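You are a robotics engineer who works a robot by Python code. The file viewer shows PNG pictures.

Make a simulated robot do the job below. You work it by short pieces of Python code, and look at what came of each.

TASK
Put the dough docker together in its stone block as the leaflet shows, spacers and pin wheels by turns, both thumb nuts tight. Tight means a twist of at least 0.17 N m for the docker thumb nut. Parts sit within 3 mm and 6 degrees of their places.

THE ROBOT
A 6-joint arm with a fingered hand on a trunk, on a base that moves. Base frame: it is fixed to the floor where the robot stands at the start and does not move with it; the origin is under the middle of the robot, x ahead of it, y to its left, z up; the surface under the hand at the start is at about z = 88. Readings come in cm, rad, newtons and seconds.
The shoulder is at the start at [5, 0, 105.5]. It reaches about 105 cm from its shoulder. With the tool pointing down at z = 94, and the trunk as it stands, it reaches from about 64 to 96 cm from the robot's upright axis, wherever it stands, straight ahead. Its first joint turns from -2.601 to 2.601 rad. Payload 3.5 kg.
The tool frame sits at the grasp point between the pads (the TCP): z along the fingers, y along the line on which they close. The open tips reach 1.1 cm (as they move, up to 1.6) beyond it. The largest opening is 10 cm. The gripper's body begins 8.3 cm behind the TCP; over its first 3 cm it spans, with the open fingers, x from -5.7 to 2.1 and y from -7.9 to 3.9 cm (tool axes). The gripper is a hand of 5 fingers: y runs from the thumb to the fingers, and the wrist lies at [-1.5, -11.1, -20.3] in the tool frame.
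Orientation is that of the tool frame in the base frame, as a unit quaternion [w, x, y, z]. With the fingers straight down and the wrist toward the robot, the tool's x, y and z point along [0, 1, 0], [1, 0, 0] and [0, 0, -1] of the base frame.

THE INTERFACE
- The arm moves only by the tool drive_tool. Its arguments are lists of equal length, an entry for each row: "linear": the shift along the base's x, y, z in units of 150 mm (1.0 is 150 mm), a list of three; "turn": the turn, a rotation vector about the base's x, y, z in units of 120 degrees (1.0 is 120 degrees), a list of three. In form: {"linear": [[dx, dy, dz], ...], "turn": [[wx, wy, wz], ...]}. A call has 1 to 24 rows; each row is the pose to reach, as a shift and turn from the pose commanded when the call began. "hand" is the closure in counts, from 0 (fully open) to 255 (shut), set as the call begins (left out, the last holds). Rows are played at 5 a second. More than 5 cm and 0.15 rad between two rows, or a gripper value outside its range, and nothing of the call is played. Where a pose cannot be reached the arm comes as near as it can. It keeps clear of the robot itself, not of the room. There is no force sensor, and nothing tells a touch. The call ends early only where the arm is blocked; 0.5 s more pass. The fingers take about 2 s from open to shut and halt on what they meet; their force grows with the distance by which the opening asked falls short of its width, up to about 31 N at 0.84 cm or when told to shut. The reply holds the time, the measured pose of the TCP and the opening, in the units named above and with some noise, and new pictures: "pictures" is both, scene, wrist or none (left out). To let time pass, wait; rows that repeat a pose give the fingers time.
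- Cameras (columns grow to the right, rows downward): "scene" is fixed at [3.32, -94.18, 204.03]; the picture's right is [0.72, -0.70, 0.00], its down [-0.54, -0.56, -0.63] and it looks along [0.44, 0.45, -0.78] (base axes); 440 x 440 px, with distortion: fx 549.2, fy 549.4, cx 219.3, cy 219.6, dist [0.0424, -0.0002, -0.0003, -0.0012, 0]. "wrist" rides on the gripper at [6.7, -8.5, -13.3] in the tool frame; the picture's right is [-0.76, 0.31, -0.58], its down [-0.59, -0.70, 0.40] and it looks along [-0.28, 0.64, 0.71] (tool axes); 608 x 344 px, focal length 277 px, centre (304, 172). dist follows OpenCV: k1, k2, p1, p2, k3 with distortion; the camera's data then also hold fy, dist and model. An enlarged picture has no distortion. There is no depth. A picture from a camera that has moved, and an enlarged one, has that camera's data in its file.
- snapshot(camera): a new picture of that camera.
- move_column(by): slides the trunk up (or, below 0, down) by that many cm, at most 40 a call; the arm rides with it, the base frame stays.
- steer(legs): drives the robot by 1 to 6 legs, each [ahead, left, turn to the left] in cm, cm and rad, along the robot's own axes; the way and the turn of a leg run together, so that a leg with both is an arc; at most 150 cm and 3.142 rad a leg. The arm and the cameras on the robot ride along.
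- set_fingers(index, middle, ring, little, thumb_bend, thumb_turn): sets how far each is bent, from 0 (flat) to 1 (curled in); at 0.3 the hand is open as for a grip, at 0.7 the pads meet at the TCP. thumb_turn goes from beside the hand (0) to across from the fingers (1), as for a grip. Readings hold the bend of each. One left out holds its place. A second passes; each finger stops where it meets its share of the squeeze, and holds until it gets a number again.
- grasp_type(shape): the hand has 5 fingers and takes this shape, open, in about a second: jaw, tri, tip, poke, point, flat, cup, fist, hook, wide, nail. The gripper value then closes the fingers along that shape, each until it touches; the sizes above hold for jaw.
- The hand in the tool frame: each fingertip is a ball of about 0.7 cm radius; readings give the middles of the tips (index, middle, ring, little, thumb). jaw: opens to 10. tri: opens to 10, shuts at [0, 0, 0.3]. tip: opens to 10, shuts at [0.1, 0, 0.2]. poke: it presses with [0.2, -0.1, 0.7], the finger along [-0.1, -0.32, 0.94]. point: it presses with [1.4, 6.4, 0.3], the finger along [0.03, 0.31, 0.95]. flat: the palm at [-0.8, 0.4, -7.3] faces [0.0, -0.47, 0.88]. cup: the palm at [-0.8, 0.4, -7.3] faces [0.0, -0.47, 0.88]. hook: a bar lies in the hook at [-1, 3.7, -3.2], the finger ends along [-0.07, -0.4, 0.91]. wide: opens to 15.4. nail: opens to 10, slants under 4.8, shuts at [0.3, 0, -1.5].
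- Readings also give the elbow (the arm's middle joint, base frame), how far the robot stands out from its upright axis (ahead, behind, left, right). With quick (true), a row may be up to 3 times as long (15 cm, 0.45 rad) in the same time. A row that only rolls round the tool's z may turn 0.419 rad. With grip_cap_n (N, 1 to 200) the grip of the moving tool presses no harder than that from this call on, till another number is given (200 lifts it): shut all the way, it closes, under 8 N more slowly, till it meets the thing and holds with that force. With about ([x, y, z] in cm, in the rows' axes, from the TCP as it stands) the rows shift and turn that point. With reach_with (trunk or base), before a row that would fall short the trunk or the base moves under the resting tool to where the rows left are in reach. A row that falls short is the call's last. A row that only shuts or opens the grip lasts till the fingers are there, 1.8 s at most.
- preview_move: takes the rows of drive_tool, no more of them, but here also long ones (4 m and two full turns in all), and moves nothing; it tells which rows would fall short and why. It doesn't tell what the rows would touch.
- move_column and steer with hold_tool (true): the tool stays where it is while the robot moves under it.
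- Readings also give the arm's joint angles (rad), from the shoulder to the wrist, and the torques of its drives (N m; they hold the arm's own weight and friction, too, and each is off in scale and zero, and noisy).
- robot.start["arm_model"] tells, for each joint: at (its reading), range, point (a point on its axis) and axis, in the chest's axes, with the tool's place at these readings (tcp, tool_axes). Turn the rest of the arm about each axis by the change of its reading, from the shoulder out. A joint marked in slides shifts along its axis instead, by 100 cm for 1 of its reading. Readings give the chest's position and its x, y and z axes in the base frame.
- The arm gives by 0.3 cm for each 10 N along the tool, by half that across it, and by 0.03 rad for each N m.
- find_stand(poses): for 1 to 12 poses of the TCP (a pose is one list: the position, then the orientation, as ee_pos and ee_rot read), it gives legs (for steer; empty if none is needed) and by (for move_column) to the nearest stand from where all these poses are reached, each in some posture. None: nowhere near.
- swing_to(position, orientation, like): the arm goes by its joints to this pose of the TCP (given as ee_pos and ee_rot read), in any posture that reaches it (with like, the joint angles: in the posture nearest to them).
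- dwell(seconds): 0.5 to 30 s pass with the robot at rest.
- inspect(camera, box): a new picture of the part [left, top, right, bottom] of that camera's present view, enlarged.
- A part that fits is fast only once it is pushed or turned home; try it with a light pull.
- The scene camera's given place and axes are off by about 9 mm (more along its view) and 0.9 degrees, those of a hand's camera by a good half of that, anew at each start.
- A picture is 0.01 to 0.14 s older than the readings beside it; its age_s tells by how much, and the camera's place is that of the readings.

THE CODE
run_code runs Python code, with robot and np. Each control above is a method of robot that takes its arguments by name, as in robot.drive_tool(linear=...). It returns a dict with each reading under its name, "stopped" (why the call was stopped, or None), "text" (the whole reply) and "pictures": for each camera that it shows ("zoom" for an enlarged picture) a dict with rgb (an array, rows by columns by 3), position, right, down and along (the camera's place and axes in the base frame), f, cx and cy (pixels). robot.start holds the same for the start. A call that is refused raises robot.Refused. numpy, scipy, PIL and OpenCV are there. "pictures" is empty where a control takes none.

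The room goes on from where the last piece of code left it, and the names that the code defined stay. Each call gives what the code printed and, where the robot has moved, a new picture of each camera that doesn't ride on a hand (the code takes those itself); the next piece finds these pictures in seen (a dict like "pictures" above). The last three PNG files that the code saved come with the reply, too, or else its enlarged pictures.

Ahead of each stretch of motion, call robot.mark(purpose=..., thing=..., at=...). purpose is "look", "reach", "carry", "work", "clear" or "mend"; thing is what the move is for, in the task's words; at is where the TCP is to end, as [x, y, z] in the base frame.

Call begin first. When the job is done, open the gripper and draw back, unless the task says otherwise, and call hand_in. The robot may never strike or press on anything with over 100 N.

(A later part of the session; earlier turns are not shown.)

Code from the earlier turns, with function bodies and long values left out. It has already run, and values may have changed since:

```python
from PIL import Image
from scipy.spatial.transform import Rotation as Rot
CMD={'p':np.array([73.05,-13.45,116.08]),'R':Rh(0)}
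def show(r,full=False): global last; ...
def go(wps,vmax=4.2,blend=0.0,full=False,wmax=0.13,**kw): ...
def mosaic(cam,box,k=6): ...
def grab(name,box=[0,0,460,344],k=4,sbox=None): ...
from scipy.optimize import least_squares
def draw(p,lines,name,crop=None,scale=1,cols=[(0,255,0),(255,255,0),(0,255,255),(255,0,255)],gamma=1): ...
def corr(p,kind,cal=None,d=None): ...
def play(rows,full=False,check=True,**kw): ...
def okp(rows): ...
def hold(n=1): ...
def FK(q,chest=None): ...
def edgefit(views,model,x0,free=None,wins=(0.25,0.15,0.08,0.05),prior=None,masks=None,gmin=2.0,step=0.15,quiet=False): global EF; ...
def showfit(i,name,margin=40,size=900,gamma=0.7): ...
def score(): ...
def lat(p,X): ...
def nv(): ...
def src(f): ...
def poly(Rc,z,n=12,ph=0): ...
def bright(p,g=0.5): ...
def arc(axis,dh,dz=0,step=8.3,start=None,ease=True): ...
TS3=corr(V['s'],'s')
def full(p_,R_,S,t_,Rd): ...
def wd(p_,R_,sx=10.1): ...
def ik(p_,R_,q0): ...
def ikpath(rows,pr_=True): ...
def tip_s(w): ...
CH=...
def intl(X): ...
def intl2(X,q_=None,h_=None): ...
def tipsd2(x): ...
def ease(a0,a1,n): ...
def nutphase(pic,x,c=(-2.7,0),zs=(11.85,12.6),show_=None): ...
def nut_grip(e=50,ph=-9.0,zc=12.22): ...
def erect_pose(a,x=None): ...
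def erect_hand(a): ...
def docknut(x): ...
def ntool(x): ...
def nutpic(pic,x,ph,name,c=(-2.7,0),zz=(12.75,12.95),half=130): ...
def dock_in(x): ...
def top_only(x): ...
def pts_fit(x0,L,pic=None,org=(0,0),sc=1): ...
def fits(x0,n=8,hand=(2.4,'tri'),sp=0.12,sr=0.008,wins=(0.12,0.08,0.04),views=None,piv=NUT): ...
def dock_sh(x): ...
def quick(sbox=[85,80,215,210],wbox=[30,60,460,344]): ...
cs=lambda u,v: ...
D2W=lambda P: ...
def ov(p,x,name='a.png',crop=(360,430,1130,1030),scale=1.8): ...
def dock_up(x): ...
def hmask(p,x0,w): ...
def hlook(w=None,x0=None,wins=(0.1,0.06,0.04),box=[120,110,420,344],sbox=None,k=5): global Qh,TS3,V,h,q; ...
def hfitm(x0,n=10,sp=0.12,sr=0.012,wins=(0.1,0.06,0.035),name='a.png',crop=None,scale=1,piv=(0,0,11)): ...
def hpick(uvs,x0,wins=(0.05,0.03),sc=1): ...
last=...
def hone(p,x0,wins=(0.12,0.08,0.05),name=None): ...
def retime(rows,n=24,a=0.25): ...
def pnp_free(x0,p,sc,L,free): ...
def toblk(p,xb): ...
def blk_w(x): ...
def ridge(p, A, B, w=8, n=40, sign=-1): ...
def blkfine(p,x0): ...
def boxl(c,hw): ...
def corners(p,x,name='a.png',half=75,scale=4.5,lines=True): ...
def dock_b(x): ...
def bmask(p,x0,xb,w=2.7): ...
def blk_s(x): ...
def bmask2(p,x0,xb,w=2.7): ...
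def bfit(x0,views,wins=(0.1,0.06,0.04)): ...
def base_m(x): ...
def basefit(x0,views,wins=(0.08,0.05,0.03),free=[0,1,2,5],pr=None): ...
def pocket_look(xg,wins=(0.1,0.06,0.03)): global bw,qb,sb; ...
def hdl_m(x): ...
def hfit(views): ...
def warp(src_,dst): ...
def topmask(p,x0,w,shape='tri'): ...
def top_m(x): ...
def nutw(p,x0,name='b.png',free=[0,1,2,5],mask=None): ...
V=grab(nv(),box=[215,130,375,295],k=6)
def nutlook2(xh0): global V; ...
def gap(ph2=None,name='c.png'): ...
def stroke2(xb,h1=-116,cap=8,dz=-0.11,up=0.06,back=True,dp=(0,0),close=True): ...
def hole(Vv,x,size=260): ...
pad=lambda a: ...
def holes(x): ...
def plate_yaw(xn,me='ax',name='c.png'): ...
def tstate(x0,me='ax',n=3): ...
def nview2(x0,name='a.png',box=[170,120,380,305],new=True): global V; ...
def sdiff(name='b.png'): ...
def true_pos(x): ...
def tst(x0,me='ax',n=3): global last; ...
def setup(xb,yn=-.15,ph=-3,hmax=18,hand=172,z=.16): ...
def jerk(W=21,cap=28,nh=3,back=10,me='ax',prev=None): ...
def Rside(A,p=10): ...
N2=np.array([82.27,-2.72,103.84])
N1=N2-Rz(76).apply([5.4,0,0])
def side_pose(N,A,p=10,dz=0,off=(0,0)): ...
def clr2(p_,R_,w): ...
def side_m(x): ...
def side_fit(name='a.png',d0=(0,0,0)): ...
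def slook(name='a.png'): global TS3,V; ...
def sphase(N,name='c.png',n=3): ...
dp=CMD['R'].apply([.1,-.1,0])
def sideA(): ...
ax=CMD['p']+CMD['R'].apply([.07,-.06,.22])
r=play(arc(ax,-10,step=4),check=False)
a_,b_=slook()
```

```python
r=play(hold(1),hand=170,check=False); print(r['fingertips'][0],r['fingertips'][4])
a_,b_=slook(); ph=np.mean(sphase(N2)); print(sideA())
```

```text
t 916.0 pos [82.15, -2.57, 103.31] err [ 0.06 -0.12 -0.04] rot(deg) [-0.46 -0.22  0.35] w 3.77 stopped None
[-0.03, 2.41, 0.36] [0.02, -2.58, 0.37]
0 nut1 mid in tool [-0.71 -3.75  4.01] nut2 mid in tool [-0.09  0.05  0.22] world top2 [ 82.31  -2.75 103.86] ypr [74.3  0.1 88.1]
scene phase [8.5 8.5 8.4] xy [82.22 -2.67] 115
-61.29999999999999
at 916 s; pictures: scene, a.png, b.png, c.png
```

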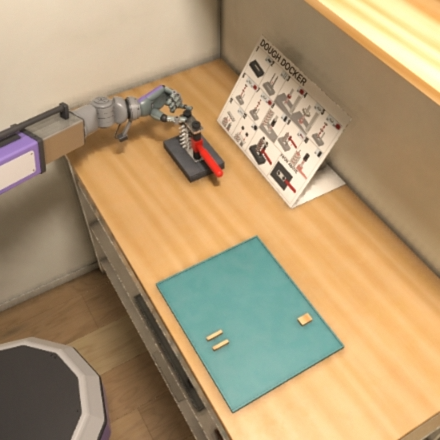

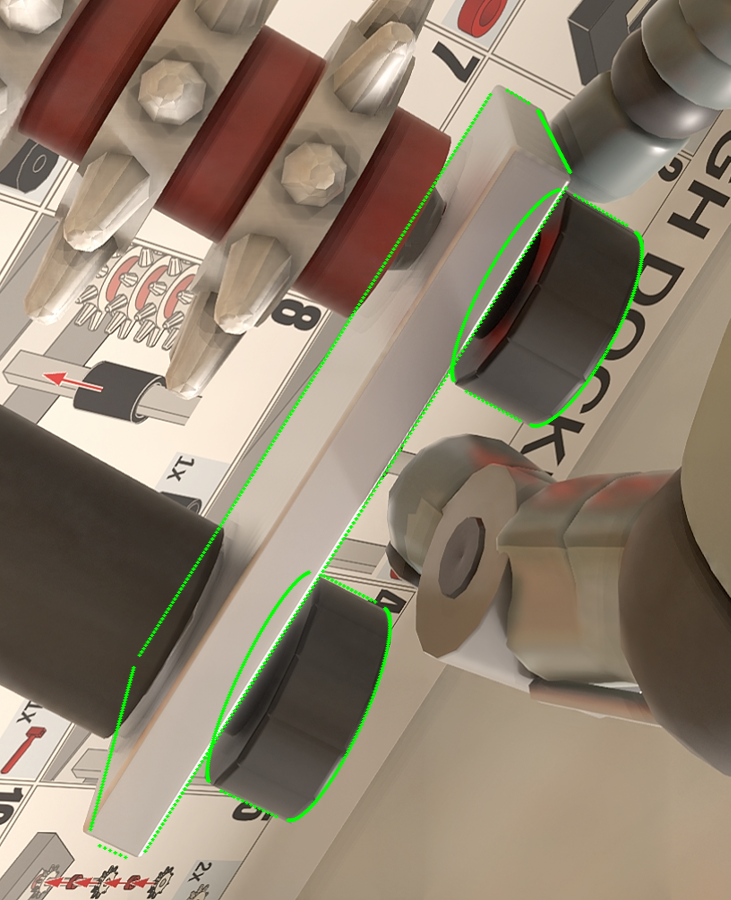

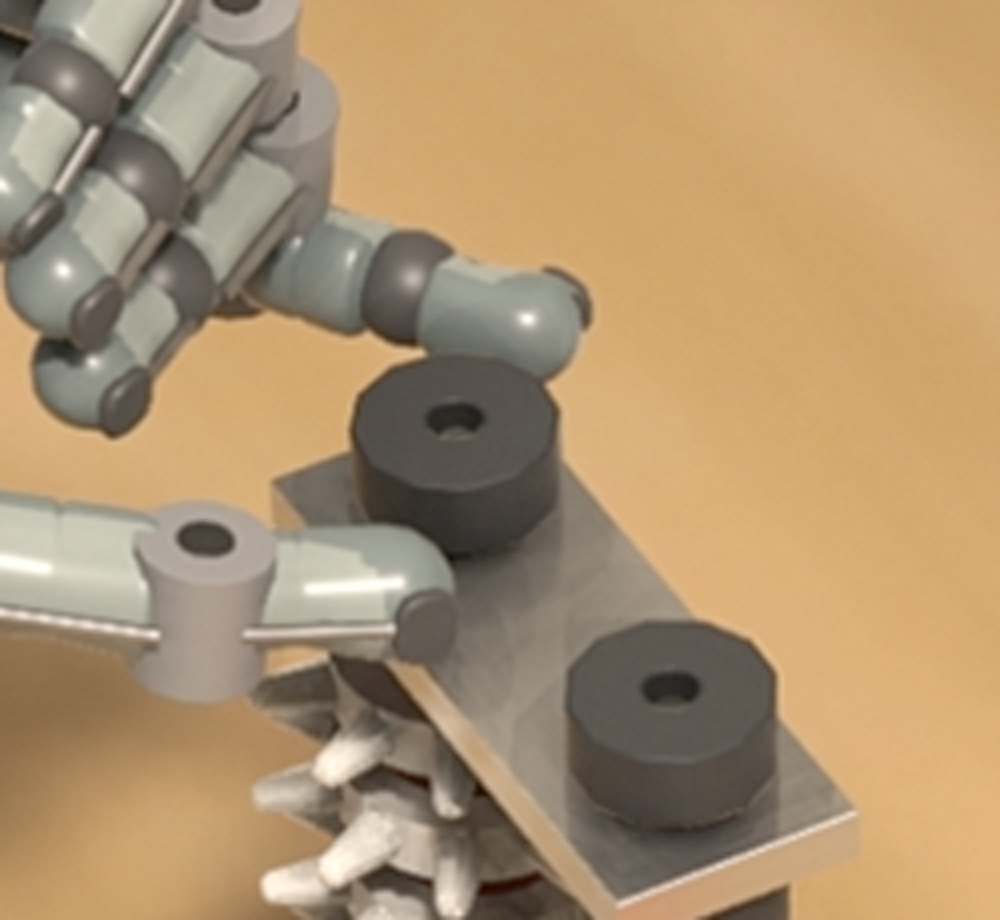

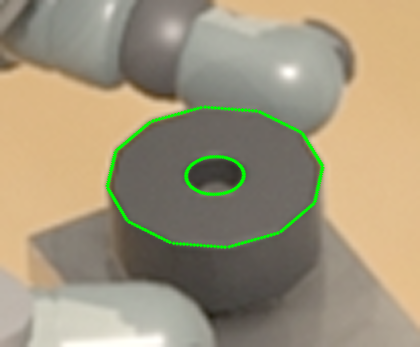

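```python
print('nut1',end=' '); sphase(N1)
def side_set(nt,A,want=(0.03,-0.06,0.38),step=7):
    ax=CMD['p']+CMD['R'].apply(nt); R=Rside(A); p=ax-R.apply(want); n=max(2,int(np.ceil(abs(A-sideA())/step))); A0=sideA(); d=p-(ax-R.apply(nt))
    return play([(ax-Rside(A0+(A-A0)*k/n).apply(nt)+d*k/n,Rside(A0+(A-A0)*k/n)) for k in range(1,n+1)])
r=side_set([-.09,.02,.26],-73.5)
r=play(hold(8),hand=255,grip_cap_n=31,check=False); print(r['fingertips'][0],r['fingertips'][4],r['joint torques'])
a_,b_=slook(); sphase(N2)
```

```text
nut1 scene phase [13.3 13.3 13.2] xy [80.76 -7.86] 136
t 916.8 pos [82.4, -2.3, 103.56] err [0.21 0.   0.07] rot(deg) [-0.6  -0.06  0.36] w 3.68 stopped None
t 920.0 pos [82.38, -2.29, 103.57] err [0.19 0.01 0.08] rot(deg) [-0.58 -0.16  0.23] w 1.52 stopped None
[0.06, 1.41, 0.39] [-0.01, -1.77, 0.27] [-0.46, 16.28, -0.04, -5.98, -0.49, -0.22, -0.12]
0 nut1 mid in tool [-0.57 -2.95  4.81] nut2 mid in tool [ 0.16 -0.13  0.26] world top2 [ 82.32  -2.55 103.87] ypr [75.3  0.2 88.3]
scene phase [11.3 11.5 11.4] xy [82.18 -2.66] 80
at 920 s; pictures: scene, a.png, b.png, c.png
```

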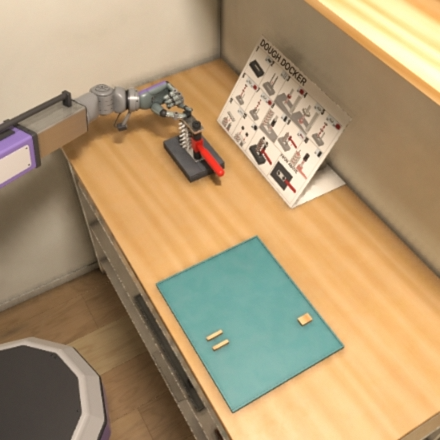

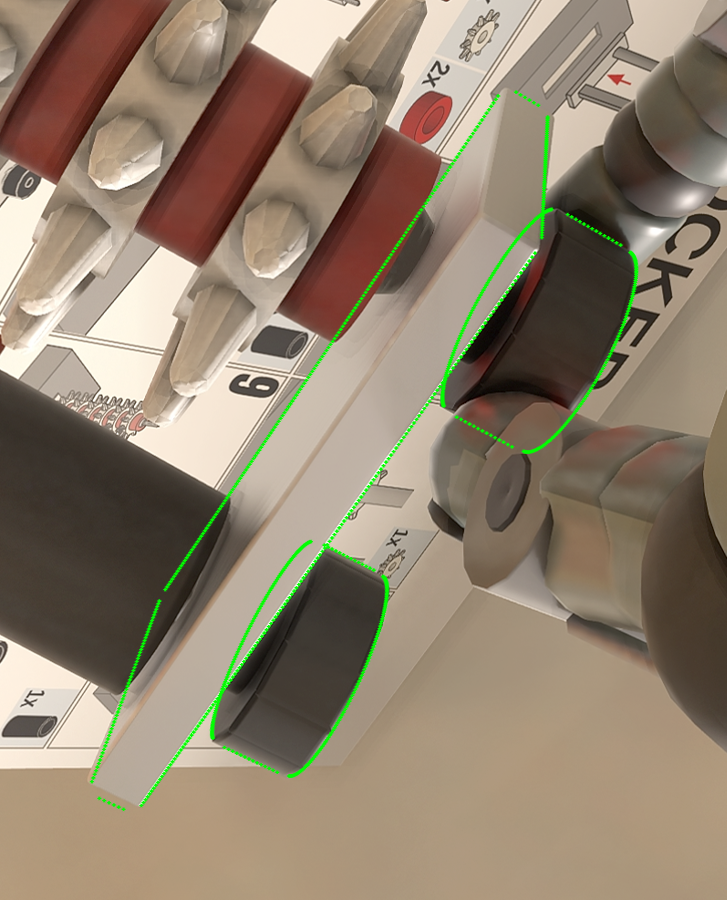

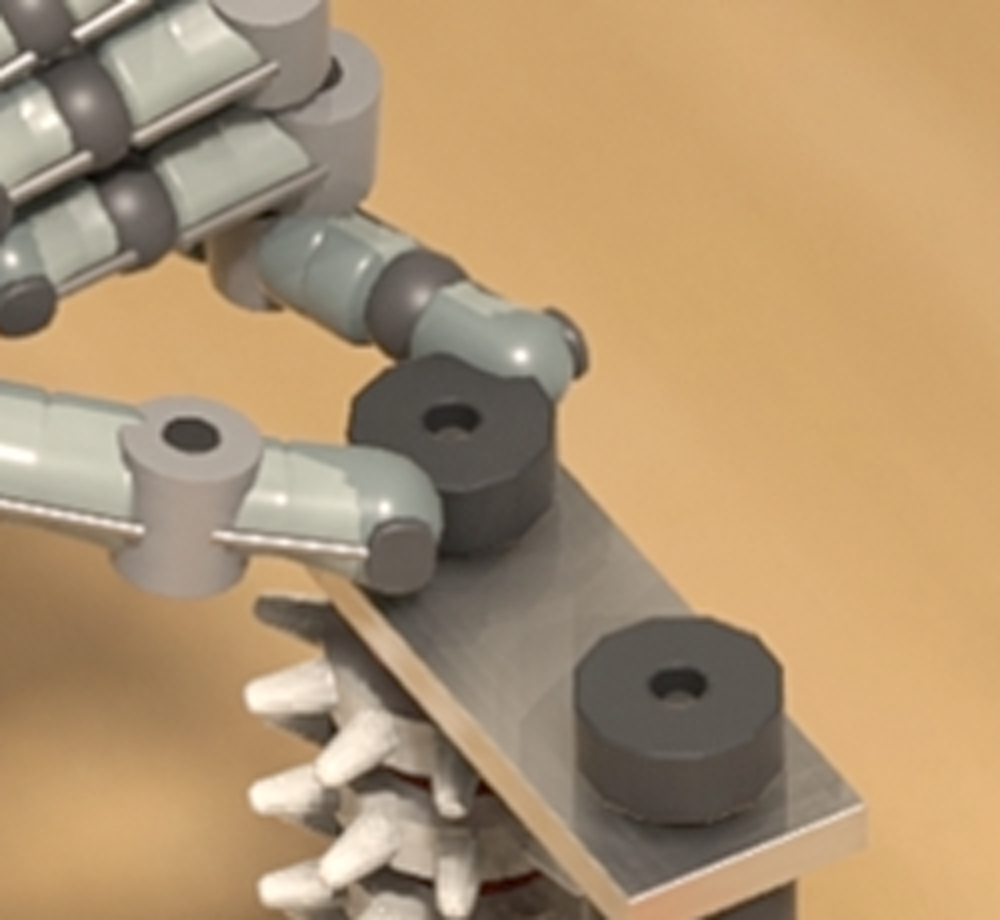

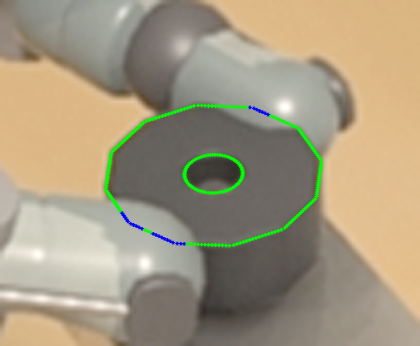

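```python
ax=CMD['p']+CMD['R'].apply([.07,-.13,.28])
r=play(arc(ax,-17,step=8.5,ease=False),check=False); print(sideA(),r['fingertips'][0],r['fingertips'][4],r['joint torques'])
a_,b_=slook(); sphase(N1); sphase(N2)
```

```text
t 920.9 pos [82.43, -2.32, 103.54] err [0.16 0.01 0.05] rot(deg) [-0.76 -0.15  0.31] w 1.46 stopped None
-90.5 [0.06, 1.41, 0.39] [0.03, -1.8, 0.32] [0.04, 16.59, -0.46, -7.34, -0.33, -0.71, 0.02]
419 nut1 mid in tool [-0.83 -1.55  5.64] nut2 mid in tool [-0.02 -0.02  0.52] world top2 [ 82.41  -2.84 103.98] ypr [73.4  0.3 90.6]
scene phase [13.8 13.9 13.8] xy [80.66 -7.85] 133
scene phase [2.5 2.3 2.4] xy [82.13 -2.66] 100
at 921 s; pictures: scene, a.png, b.png, c.png
```

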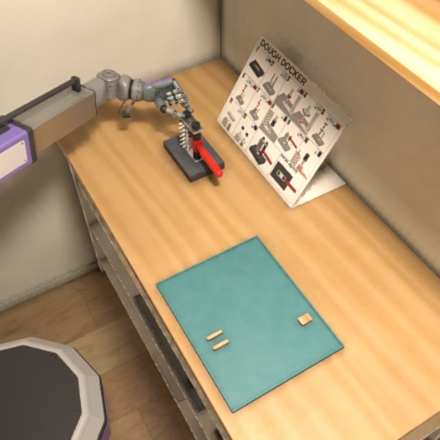

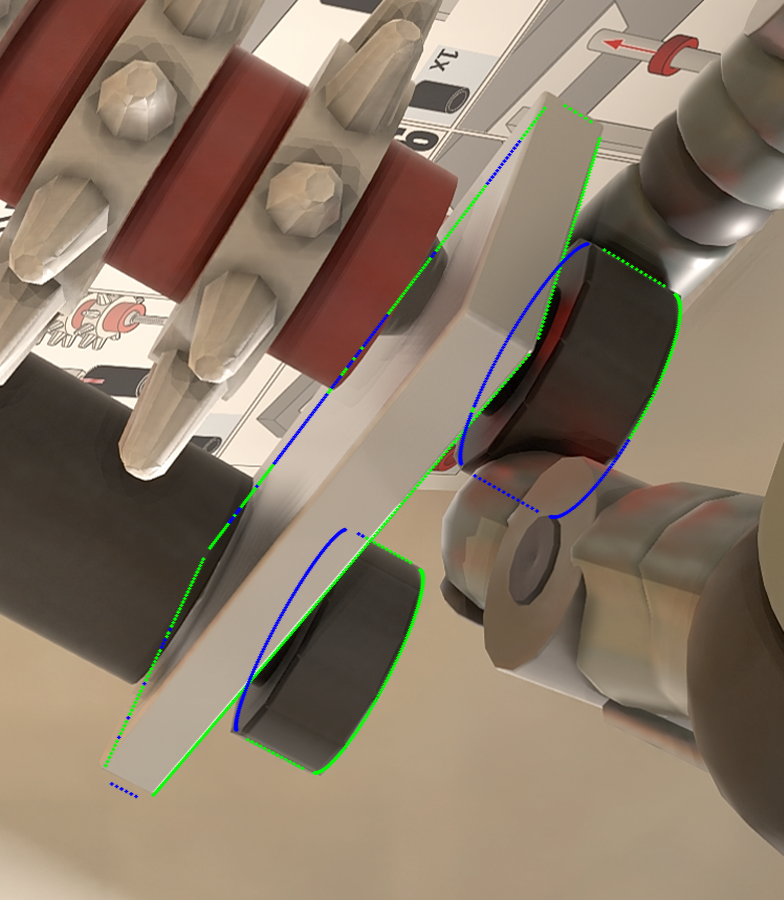

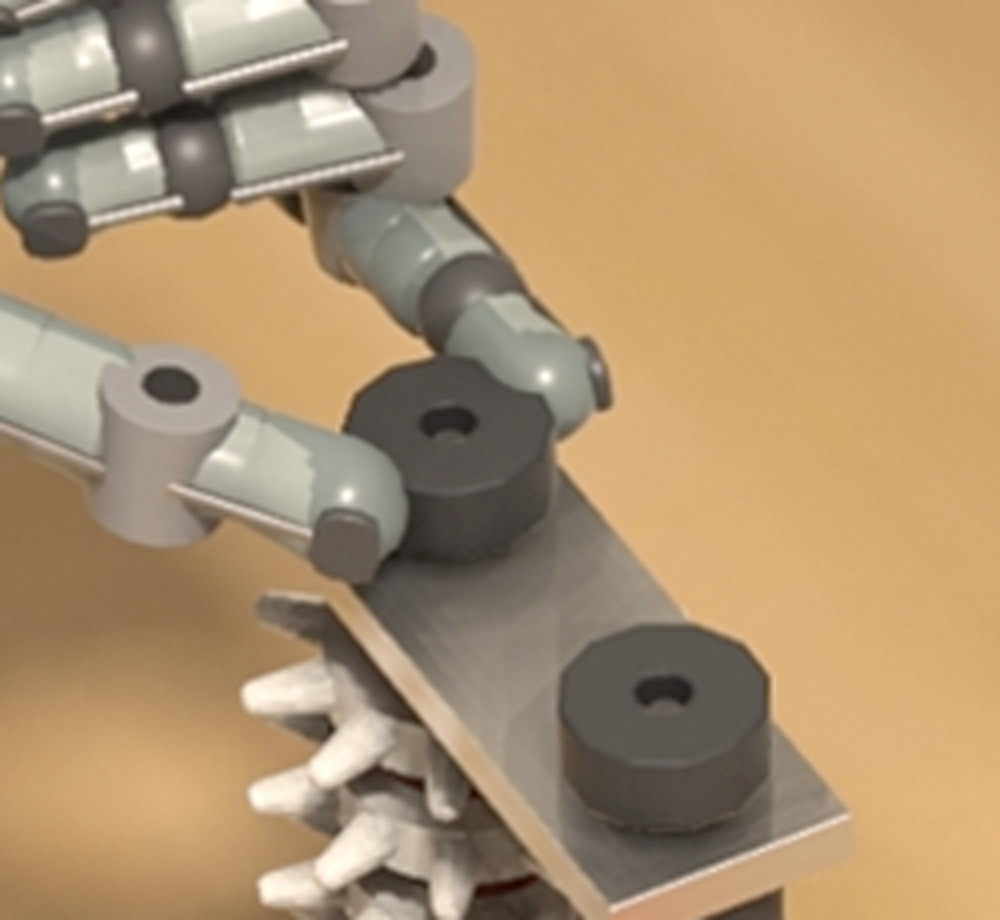

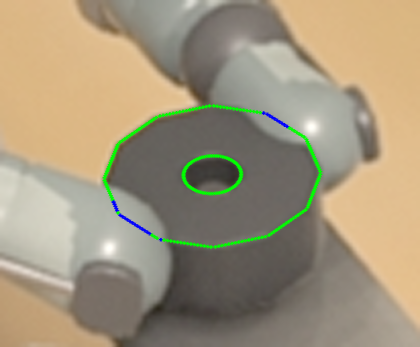

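```python
ax=CMD['p']+CMD['R'].apply([.05,-.13,.3])
rows=arc(ax,-14,step=7,ease=False); print(okp(rows)[0],clr2(*rows[-1],1.6))
r=play(rows,check=False); print(sideA(),r['fingertips'][0],r['fingertips'][4],r['joint torques'])
a_,b_=slook(); sphase(N1); sphase(N2)
```

```text
True {'table': 8.75, 'block': 9.89, 'leaf': 15.95, 'base': 11.62, 'top': 0.32, 'slv': 4.17, 'hub': 5.96, 'whl': 2.12, 'hdl': 10.55, 'nut': 3.79, 'nut2': -0.41}
t 921.7 pos [82.5, -2.34, 103.52] err [0.16 0.03 0.03] rot(deg) [-0.63  0.03  0.54] w 1.4 stopped None
-104.5 [0.1, 1.37, 0.38] [0.01, -1.95, 0.28] [-0.98, 19.21, -0.39, -6.11, -0.78, -0.79, -0.17]
376 nut1 mid in tool [-0.72 -0.27  5.53] nut2 mid in tool [ 0.18 -0.23  0.21] world top2 [ 82.23  -2.45 103.81] ypr [75.7 -0.2 88.8]
scene phase [14.5 14.4 14.3] xy [80.65 -7.83] 143
scene phase [22.5 22.5 22.4] xy [82.11 -2.64] 113
at 922 s; pictures: scene, a.png, b.png, c.png
```

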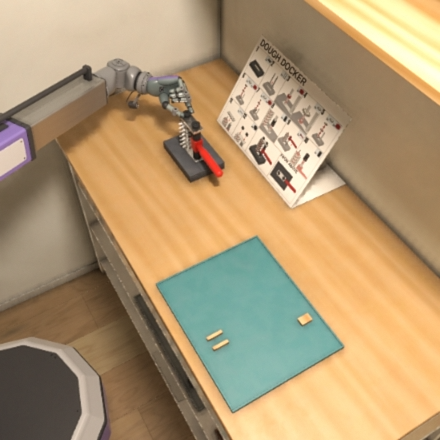

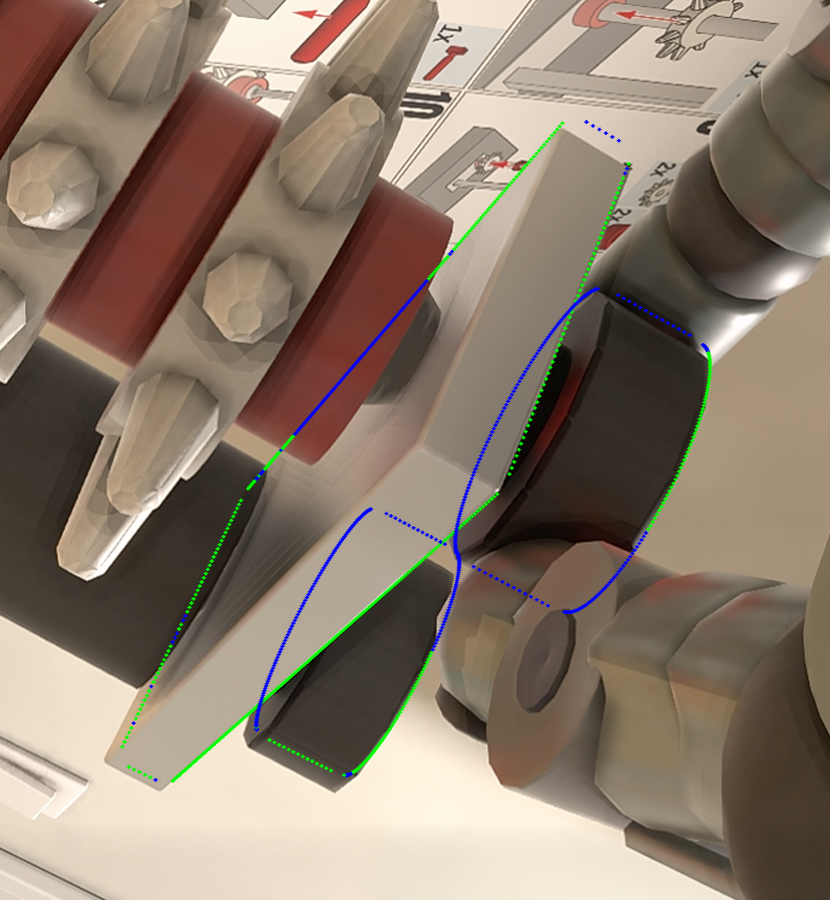

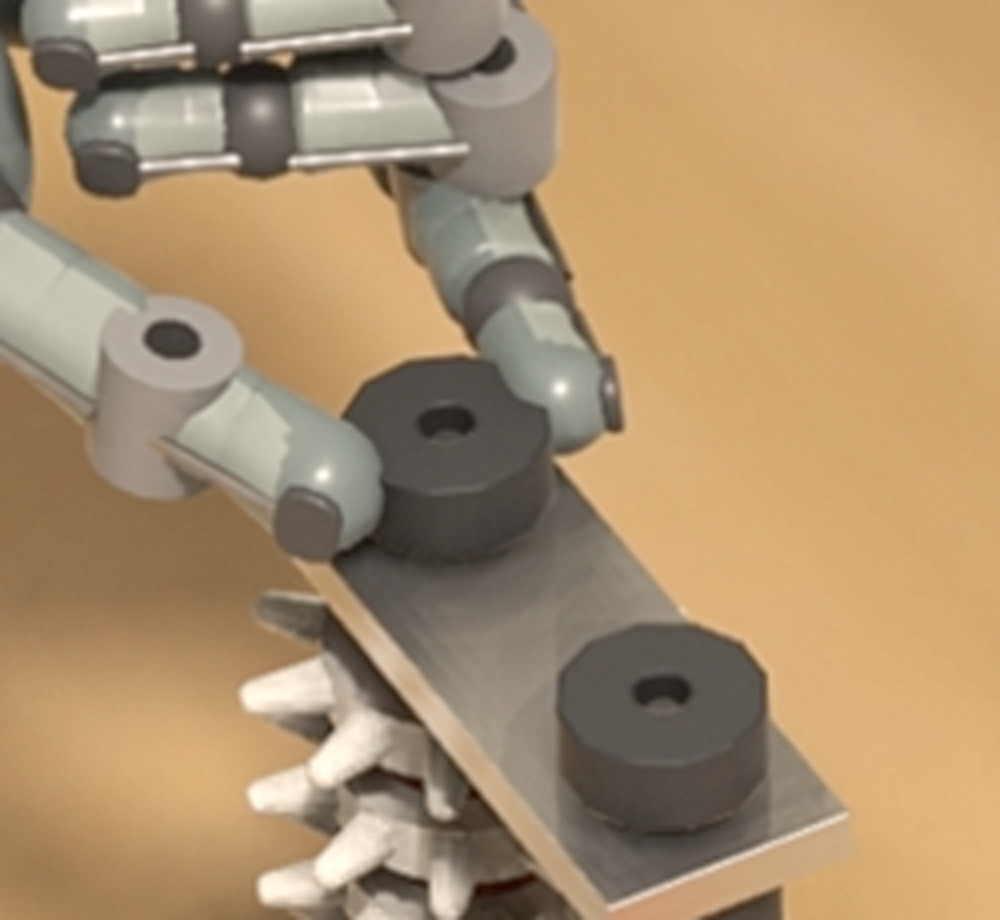

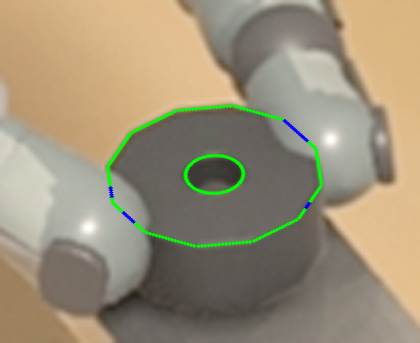

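```python
ax=CMD['p']+CMD['R'].apply([.05,-.2,.3])
rows=arc(ax,-8.4,step=8.5,ease=False); print(okp(rows)[0])
r=play(rows,check=False); print(sideA(),r['fingertips'][0],r['fingertips'][4],r['joint torques'])
TS3=corr(mosaic('scene',[165,95,238,168]),'s'); sphase(N1,n=1); sphase(N2,n=2); draw(bright(TS3,.75),[],'b.png',crop=(20,0,270,230),scale=3)
r=play(hold(1),hand=165,check=False); print(r['fingertips'][0],r['fingertips'][4],r['joint torques'])
TS3=corr(mosaic('scene',[165,95,238,168]),'s'); sphase(N1,n=2); sphase(N2,n=2); sdiff('a.png')
```

```text
True
t 922.5 pos [82.47, -2.35, 103.54] err [0.1  0.06 0.05] rot(deg) [-0.78 -0.1   0.65] w 1.33 stopped None
-112.9 [0.1, 1.37, 0.38] [0.01, -1.95, 0.28] [0.35, 18.69, -0.6, -6.93, -0.83, -0.93, -0.04]
scene phase [11.4] xy [80.56 -7.83] 122
scene phase [19.  18.6] xy [82.03 -2.63] 108
t 924.1 pos [82.49, -2.37, 103.5] err [0.12 0.04 0.01] rot(deg) [-0.87 -0.02 -0.04] w 3.1 stopped None
[0.11, 2.52, 0.37] [0.02, -2.67, 0.3] [-0.18, 19.34, -0.53, -5.64, -0.92, -0.39, -0.07]
scene phase [13.6 13.2] xy [80.73 -7.89] 124
scene phase [18.6 18.5] xy [82.11 -2.66] 147
at 924 s; pictures: scene, b.png, c.png, a.png
```

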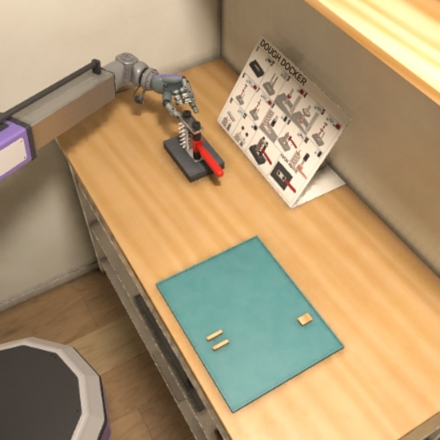

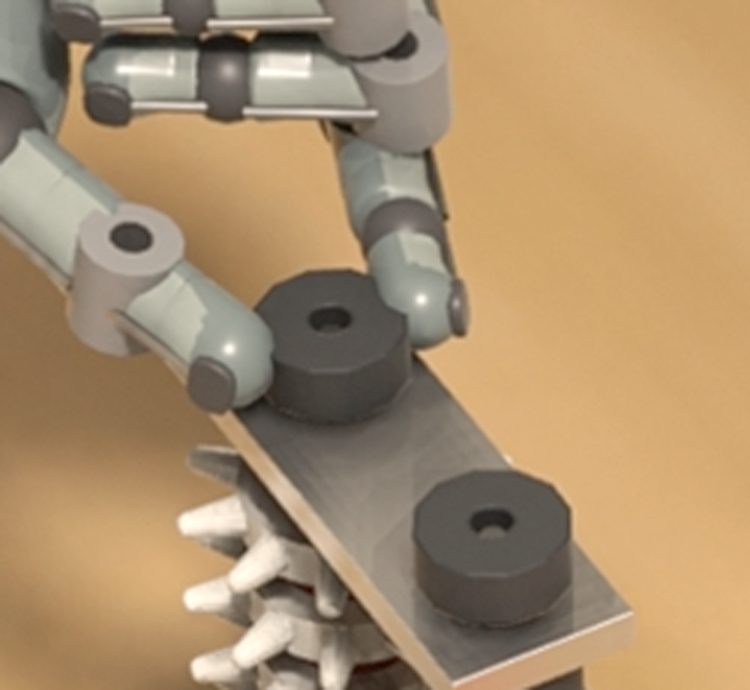

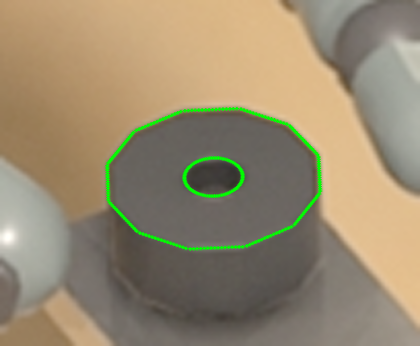

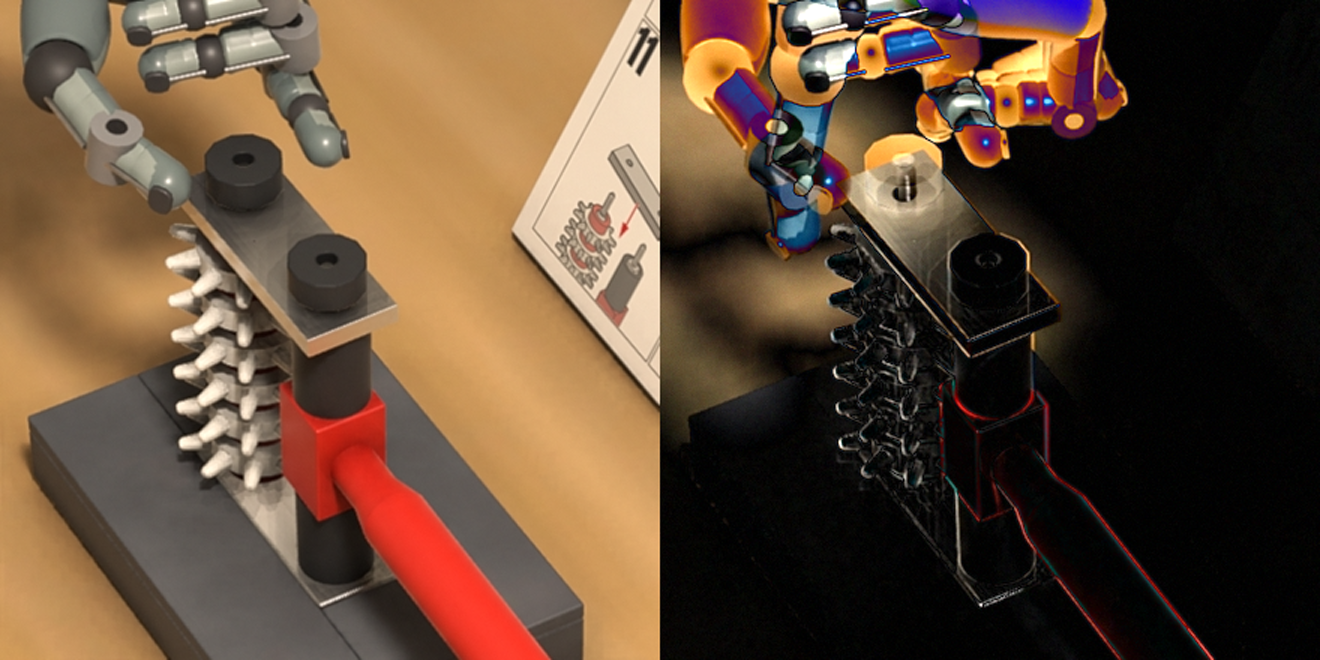

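```python
TS3=corr(mosaic('scene',[165,95,238,168]),'s')
print(N1,N2)
sphase(N1,'c.png',3)
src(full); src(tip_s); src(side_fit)
def swing_rows(A1,pm=28,h=4.0,n=20):
    A0=sideA(); p0=CMD['p'].copy(); want=np.array([0.03,-0.06,0.38])
    rows=[(p0+[0,0,.8],CMD['R']),(p0+[0,0,2.2],CMD['R'])]
    c0=p0+CMD['R'].apply(want); c1=np.array([N1[0],N1[1],c0[2]])
    v=np.r_[0.5,np.ones(n-2),0.5]; t=np.cumsum(v)/v.sum()
    for s in t:
        R=Rside(A0+(A1-A0)*s,10+(pm-10)*np.sin(np.pi*s)); c=c0+(c1-c0)*s+[0,0,3.2+ (h-3.2)*np.sin(np.pi*s)]
        rows.append((c-R.apply(want),R))
    return rows
rows=swing_rows(20)
Q=ikpath(rows); print(Q.round(2)); print(okp(rows))
for p_,R_ in rows[::3]+rows[-1:]: print(p_.round(1),clr2(p_,R_,3.1),wd(p_,R_,5.1))
```

```text
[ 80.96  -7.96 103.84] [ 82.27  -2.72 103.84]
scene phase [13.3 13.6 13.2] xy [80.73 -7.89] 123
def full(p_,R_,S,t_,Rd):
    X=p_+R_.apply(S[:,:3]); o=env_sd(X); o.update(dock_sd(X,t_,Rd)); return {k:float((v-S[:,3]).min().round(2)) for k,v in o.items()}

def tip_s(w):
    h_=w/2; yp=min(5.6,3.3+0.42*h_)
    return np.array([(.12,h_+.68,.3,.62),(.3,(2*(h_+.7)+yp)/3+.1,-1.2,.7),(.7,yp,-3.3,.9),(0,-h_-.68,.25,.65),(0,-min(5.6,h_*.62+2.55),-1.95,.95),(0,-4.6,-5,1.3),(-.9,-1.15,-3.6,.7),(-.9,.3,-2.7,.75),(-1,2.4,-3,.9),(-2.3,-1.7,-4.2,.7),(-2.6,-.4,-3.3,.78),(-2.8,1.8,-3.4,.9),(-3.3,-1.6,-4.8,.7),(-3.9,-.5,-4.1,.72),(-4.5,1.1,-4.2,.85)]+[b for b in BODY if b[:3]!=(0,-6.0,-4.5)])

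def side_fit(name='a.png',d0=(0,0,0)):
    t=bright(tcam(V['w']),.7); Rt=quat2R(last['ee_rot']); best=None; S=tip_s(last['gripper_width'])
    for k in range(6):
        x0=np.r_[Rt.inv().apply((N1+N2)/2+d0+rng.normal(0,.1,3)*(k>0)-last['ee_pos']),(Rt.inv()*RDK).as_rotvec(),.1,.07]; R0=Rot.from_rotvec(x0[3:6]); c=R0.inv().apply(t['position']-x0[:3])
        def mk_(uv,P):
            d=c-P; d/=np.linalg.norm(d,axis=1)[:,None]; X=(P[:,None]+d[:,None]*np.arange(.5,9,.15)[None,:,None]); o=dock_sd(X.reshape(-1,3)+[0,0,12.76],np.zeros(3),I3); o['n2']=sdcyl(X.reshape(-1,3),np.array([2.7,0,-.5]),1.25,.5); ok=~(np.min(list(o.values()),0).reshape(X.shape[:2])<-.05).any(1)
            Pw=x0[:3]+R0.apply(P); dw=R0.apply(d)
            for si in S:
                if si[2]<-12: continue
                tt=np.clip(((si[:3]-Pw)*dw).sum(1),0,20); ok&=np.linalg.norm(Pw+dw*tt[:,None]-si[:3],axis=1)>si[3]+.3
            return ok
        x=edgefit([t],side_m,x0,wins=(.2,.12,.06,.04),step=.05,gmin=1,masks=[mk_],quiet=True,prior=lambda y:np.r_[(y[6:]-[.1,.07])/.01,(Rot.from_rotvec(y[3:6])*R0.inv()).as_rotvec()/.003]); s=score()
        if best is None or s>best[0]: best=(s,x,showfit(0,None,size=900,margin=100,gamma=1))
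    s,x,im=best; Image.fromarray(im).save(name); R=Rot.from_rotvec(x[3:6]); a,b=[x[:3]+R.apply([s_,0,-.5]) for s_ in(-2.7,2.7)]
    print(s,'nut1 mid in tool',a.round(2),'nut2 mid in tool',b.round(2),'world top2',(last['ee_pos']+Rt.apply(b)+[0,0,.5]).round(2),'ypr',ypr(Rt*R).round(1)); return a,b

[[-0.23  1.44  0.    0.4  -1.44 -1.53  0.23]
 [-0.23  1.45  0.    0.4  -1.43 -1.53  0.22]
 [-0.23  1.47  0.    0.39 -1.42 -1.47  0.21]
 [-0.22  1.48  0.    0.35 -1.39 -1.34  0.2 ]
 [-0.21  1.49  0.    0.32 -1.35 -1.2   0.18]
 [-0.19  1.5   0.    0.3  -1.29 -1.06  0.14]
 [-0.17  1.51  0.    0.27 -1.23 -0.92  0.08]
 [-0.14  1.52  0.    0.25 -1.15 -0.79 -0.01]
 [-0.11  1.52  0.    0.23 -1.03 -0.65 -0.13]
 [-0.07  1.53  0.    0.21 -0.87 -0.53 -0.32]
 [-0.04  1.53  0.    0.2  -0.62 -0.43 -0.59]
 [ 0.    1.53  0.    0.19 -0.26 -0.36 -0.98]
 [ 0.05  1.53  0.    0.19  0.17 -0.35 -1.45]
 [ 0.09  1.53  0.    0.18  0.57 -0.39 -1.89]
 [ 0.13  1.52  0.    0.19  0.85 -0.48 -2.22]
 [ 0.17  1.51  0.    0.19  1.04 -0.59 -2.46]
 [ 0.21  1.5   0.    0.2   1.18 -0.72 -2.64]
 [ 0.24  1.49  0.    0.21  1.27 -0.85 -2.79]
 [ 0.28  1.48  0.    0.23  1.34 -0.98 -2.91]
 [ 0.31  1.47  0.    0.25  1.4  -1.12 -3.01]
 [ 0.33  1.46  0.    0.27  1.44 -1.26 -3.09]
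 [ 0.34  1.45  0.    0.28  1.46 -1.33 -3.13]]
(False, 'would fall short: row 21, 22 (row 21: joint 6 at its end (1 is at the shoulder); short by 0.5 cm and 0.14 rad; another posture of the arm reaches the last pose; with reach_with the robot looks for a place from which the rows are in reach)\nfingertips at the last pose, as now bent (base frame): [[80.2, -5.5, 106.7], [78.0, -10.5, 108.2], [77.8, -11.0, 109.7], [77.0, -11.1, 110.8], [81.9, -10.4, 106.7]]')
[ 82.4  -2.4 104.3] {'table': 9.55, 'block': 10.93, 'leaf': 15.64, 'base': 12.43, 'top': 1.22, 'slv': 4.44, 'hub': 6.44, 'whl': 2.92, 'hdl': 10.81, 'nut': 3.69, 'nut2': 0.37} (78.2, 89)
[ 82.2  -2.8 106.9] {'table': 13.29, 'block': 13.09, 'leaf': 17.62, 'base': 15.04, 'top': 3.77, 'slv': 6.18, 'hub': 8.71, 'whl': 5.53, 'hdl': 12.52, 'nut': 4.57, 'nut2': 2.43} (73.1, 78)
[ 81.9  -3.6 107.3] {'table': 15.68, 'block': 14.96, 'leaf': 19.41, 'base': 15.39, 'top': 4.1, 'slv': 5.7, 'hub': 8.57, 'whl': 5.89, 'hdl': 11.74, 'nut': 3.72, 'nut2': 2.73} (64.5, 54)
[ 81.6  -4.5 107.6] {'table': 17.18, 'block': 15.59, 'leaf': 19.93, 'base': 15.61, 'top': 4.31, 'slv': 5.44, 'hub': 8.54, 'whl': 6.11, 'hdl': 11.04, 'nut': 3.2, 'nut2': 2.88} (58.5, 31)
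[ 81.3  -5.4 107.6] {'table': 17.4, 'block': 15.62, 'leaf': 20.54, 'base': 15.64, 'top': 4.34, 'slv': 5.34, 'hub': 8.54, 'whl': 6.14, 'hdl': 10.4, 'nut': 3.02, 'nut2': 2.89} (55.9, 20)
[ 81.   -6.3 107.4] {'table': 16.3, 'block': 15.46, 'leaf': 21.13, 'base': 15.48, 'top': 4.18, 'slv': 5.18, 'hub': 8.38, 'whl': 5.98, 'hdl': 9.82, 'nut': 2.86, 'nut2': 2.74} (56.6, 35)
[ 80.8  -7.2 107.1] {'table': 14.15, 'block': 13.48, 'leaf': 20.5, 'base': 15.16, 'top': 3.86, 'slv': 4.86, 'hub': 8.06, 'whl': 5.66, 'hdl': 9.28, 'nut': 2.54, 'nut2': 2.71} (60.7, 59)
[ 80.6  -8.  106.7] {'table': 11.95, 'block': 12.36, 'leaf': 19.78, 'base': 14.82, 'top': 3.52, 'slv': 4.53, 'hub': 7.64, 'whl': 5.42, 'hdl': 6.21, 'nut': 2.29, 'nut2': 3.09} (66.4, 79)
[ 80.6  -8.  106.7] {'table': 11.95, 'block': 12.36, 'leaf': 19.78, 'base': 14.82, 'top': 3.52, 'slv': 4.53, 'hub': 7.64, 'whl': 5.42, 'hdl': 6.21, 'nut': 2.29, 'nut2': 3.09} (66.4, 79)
at 924 s; pictures: scene, c.png
```

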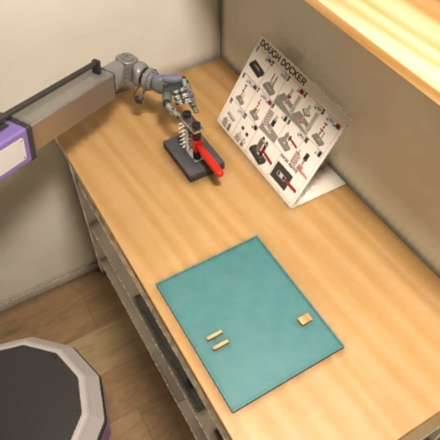

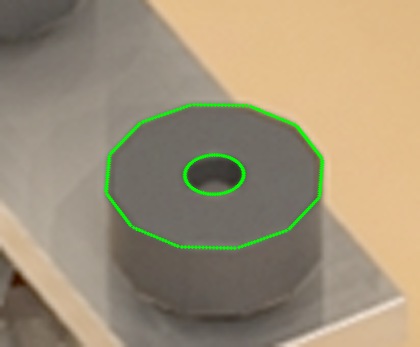

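```python
def swing_rows2(A1,h0=3.0,h=3.6,n=20,want=np.array([0.03,-0.06,0.38]),N1xy=(80.8,-7.9)):
    p0=CMD['p'].copy(); R0=CMD['R']; c0=p0+R0.apply(want); c1=np.array([N1xy[0],N1xy[1],c0[2]])
    qa=ik(p0+[0,0,h0],R0,np.array(last['joint angles'])); R1=Rside(A1); qb_=ik(c1+[0,0,h0]-R1.apply(want),R1,np.array([.34,1.45,0,.28,-1.68,1.33,0]))
    print(qa.round(2),qb_.round(2))
    rows=[(p0+[0,0,.8],R0),(p0+[0,0,2.1],R0)]
    v=np.r_[0.35,0.7,np.ones(n-4),0.7,0.35]; t=np.cumsum(v)/v.sum(); q_=qa.copy(); QQ=[]
    for s in t:
        c=c0+(c1-c0)*s+[0,0,h0+(h-h0)*np.sin(np.pi*s)]; w=qa[4:]+(qb_[4:]-qa[4:])*s
        def f(z):
            p,R=FK(np.r_[z[0],z[1],0,z[2],w],CH); return p+R@want-c
        z=least_squares(f,q_[[0,1,3]]).x; q_=np.r_[z[0],z[1],0,z[2],w]; p,R=FK(q_,CH); rows.append((p,Rot.from_matrix(R))); QQ.append(q_)
    rows[-1]=(c1+[0,0,h0]-R1.apply(want),R1)
    return rows,np.array(QQ)
rows,QQ=swing_rows2(20,n=21)
print(QQ.round(2)); print(okp(rows))
prev=CMD['R']
for p_,R_ in rows:
    z=R_.apply([0,0,1]); y=R_.apply([0,1,0]); c=clr2(p_,R_,3.1)
    print(p_.round(1),'A',np.degrees(np.arctan2(z[1],z[0])).round(0),'p',np.degrees(-np.arcsin(z[2])).round(1),'roll',np.degrees(np.arcsin(y[2])).round(1),'step',(R_*prev.inv()).magnitude().round(3),min(c.items(),key=lambda kv:kv[1]),c['hdl']); prev=R_
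```

```text
[-0.23  1.46  0.    0.4  -1.43 -1.53  0.21] [ 0.34  1.45  0.    0.28 -1.68  1.33  0.01]
[[-0.23  1.46  0.    0.39 -1.44 -1.48  0.21]
 [-0.23  1.46  0.    0.36 -1.45 -1.38  0.2 ]
 [-0.22  1.46  0.    0.33 -1.46 -1.23  0.19]
 [-0.21  1.45  0.    0.3  -1.47 -1.08  0.18]
 [-0.19  1.45  0.    0.27 -1.49 -0.93  0.17]
 [-0.16  1.45  0.    0.24 -1.5  -0.78  0.16]
 [-0.14  1.44  0.    0.22 -1.51 -0.63  0.15]
 [-0.1   1.44  0.    0.2  -1.53 -0.48  0.14]
 [-0.06  1.44  0.    0.19 -1.54 -0.33  0.13]
 [-0.03  1.44  0.    0.18 -1.55 -0.18  0.12]
 [ 0.02  1.43  0.    0.17 -1.57 -0.03  0.1 ]
 [ 0.06  1.43  0.    0.17 -1.58  0.12  0.09]
 [ 0.1   1.43  0.    0.17 -1.59  0.27  0.08]
 [ 0.14  1.43  0.    0.17 -1.61  0.42  0.07]
 [ 0.19  1.43  0.    0.18 -1.62  0.57  0.06]
 [ 0.22  1.44  0.    0.19 -1.63  0.72  0.05]
 [ 0.26  1.44  0.    0.21 -1.64  0.87  0.04]
 [ 0.29  1.44  0.    0.23 -1.66  1.02  0.03]
 [ 0.32  1.44  0.    0.25 -1.67  1.17  0.02]
 [ 0.33  1.45  0.    0.27 -1.68  1.28  0.01]
 [ 0.34  1.45  0.    0.28 -1.68  1.33  0.01]]
(False, "would fall short: row 14, 15, 16, 17, 18, 19, 20, 21, 22, 23 (row 14: the arm can't take that pose from this posture; short by 0.4 cm and 0.122 rad; another posture of the arm reaches the last pose; with reach_with the robot looks for a place from which the rows are in reach)\nfingertips at the last pose, as now bent (base frame): [[80.1, -5.5, 106.5], [77.8, -10.4, 108.0], [77.6, -11.0, 109.5], [76.9, -11.0, 110.6], [81.7, -10.3, 106.5]]")
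Traceback (most recent call last):
  File "code461", line 19, in <module>
    print(p_.round(1),'A',np.degrees(np.arctan2(z[1],z[0])).round(0),'p',np.degrees(-np.arcsin(z[2])).round(1),'roll',np.degrees(np.arcsin(y[2])).round(1),'step',(R_*prev.inv()).magnitude().round(3),min(c.items(),key=lambda kv:kv[1]),c['hdl']); prev=R_
                                                                                                                                                                  ^^^^^^^^^^^^^^^^^^^^^^^^^^^^^^^^^
AttributeError: 'float' object has no attribute 'round'
at 924 s; pictures: scene
```

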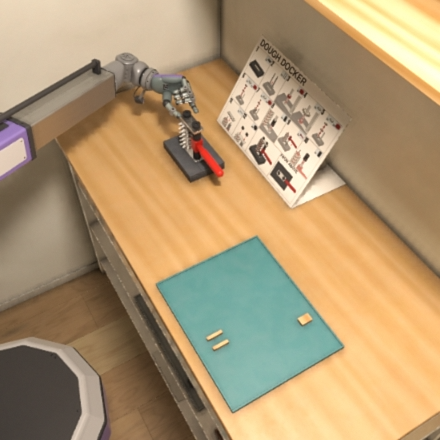

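```python
want=np.array([0.03,-0.06,0.38]); p0=CMD['p'].copy(); R0=CMD['R']; c0=p0+R0.apply(want); c1=np.array([80.8,-7.9,c0[2]]); A1=20; h0=2.6; hm=5.5
qa=ik(p0+[0,0,h0],R0,np.array(last['joint angles'])); R1=Rside(A1); qb_=ik(c1+[0,0,h0]-R1.apply(want),R1,np.array([.34,1.45,0,.28,-1.68,1.33,0]))
def sw(s):
    c=c0+(c1-c0)*s+[0,0,h0+(hm-h0)*np.sin(np.pi*s)]; w=qa[4:]+(qb_[4:]-qa[4:])*s
    def f(z):
        p,R=FK(np.r_[z[0],z[1],0,z[2],w],CH); return p+R@want-c
    z=least_squares(f,qa[[0,1,3]]).x; q_=np.r_[z[0],z[1],0,z[2],w]; p,R=FK(q_,CH); return p,Rot.from_matrix(R),q_
def eased(a,b,n):
    v=np.r_[0.55,np.ones(n-2),0.55]; return a+(b-a)*np.cumsum(v)/v.sum()
rowsA=[(p0+[0,0,.8],R0),(p0+[0,0,2.0],R0)]+[sw(s)[:2] for s in eased(0,.42,9)]
pm_,Rm_,qm_=sw(.64)
rowsB=[sw(s)[:2] for s in eased(.64,1,8)]; rowsB[-1]=(c1+[0,0,h0]-R1.apply(want),R1)
prev=R0
for p_,R_ in rowsA+[(pm_,Rm_)]+rowsB:
    z=R_.apply([0,0,1]); y=R_.apply([0,1,0]); c=clr2(p_,R_,3.1)
    print(p_.round(1),'A',np.degrees(np.arctan2(z[1],z[0])).round(0),'p',np.degrees(-np.arcsin(z[2])).round(1),'roll',np.degrees(np.arcsin(y[2])).round(1),'step',round((R_*prev.inv()).magnitude(),3),min(c.items(),key=lambda kv:kv[1]),c['hdl']); prev=R_
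print(qm_.round(2),okp(rowsA)[0])
ok=okp(rowsA)[0]
if ok:
    robot.mark(purpose='reach',thing='thumb nut on the square bar (nut 1)',at=[float(v) for v in (c1-R1.apply(want))])
    play(rowsA)
    x_,y_,z_,w_=Rm_.as_quat()
    r=robot.swing_to(position=[float(v) for v in pm_],orientation=[float(v) for v in (w_,x_,y_,z_)],like=[float(v) for v in qm_])
    CMD['p'],CMD['R']=pm_.copy(),Rm_; show(r,False); print(r['joint angles'],r['stopped'])
    if r['joint angles'][5]>0 and not r['stopped']:
        play(rowsB); print(last['joint angles'])
        slook()
```

```text
[ 82.4  -2.4 104.3] A -113.0 p 10.0 roll -0.0 step 0.0 ('nut2', 0.37) 10.81
[ 82.4  -2.4 105.5] A -113.0 p 10.0 roll -0.0 step 0.0 ('nut2', 1.15) 11.56
[ 82.3  -2.5 106.4] A -108.0 p 10.3 roll 0.2 step 0.082 ('nut2', 1.93) 12.17
[ 82.2  -2.8 106.8] A -100.0 p 10.6 roll 0.6 step 0.145 ('nut2', 2.37) 12.39
[ 82.1  -3.  107.3] A -92.0 p 10.7 roll 1.0 step 0.139 ('nut2', 2.8) 12.32
[ 81.9  -3.3 107.7] A -84.0 p 10.6 roll 1.3 step 0.134 ('nut2', 3.19) 12.28
[ 81.8  -3.6 108.1] A -77.0 p 10.5 roll 1.5 step 0.128 ('nut2', 3.54) 12.25
[ 81.7  -3.9 108.4] A -70.0 p 10.2 roll 1.6 step 0.123 ('nut2', 3.84) 12.23
[ 81.6  -4.1 108.6] A -63.0 p 9.9 roll 1.6 step 0.119 ('nut2', 4.09) 12.19
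[ 81.5  -4.4 108.8] A -56.0 p 9.6 roll 1.5 step 0.115 ('nut2', 4.27) 12.13
[ 81.4  -4.6 108.9] A -53.0 p 9.4 roll 1.4 step 0.062 ('nut2', 4.34) 12.08
[ 81.   -5.8 108.7] A -26.0 p 8.7 roll 0.1 step 0.462 ('nut2', 4.07) 11.26
[ 80.9  -6.  108.6] A -23.0 p 8.7 roll -0.1 step 0.058 ('nut2', 3.94) 11.1
[ 80.8  -6.3 108.3] A -17.0 p 8.8 roll -0.3 step 0.107 ('nut2', 3.7) 10.75
[ 80.8  -6.6 108. ] A -11.0 p 9.0 roll -0.5 step 0.109 ('nut2', 3.43) 10.33
[ 80.7  -6.9 107.6] A -4.0 p 9.2 roll -0.6 step 0.111 ('nut2', 3.14) 9.86
[ 80.6  -7.2 107.2] A 2.0 p 9.4 roll -0.6 step 0.115 ('nut', 2.77) 9.37
[ 80.5  -7.5 106.8] A 9.0 p 9.6 roll -0.5 step 0.118 ('nut', 2.36) 8.53
[ 80.5  -7.8 106.3] A 16.0 p 9.9 roll -0.2 step 0.123 ('nut', 1.96) 6.88
[ 80.4  -8.  106.1] A 20.0 p 10.0 roll -0.0 step 0.07 ('nut', 1.74) 5.98
[ 0.11  1.45  0.    0.17 -1.59  0.3   0.08] True
t 926.9 pos [81.5, -4.48, 108.9] err [0.08 0.09 0.  ] rot(deg) [-0.55 -0.34  0.11] w 3.07 stopped None
t 928.1 pos [80.98, -5.84, 108.77] err [-0.01 -0.02  0.06] rot(deg) [-0.02 -0.03 -0.18] w 3.06 stopped None
[0.136, 1.431, 0.0, 0.061, -1.527, 0.321, 0.009] None
t 930.2 pos [80.33, -8.07, 106.13] err [-0.1  -0.1   0.04] rot(deg) [ 0.11 -0.1  -0.23] w 3.06 stopped None
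[0.4, 1.426, 0.0, 0.183, -1.682, 1.381, -0.017]
541 nut1 mid in tool [ 2.7  -0.25  0.79] nut2 mid in tool [2.21 4.22 3.78] world top2 [ 82.04  -2.96 103.81] ypr [75.7 -0.3 89.7]
at 930 s; pictures: scene, a.png, b.png
```

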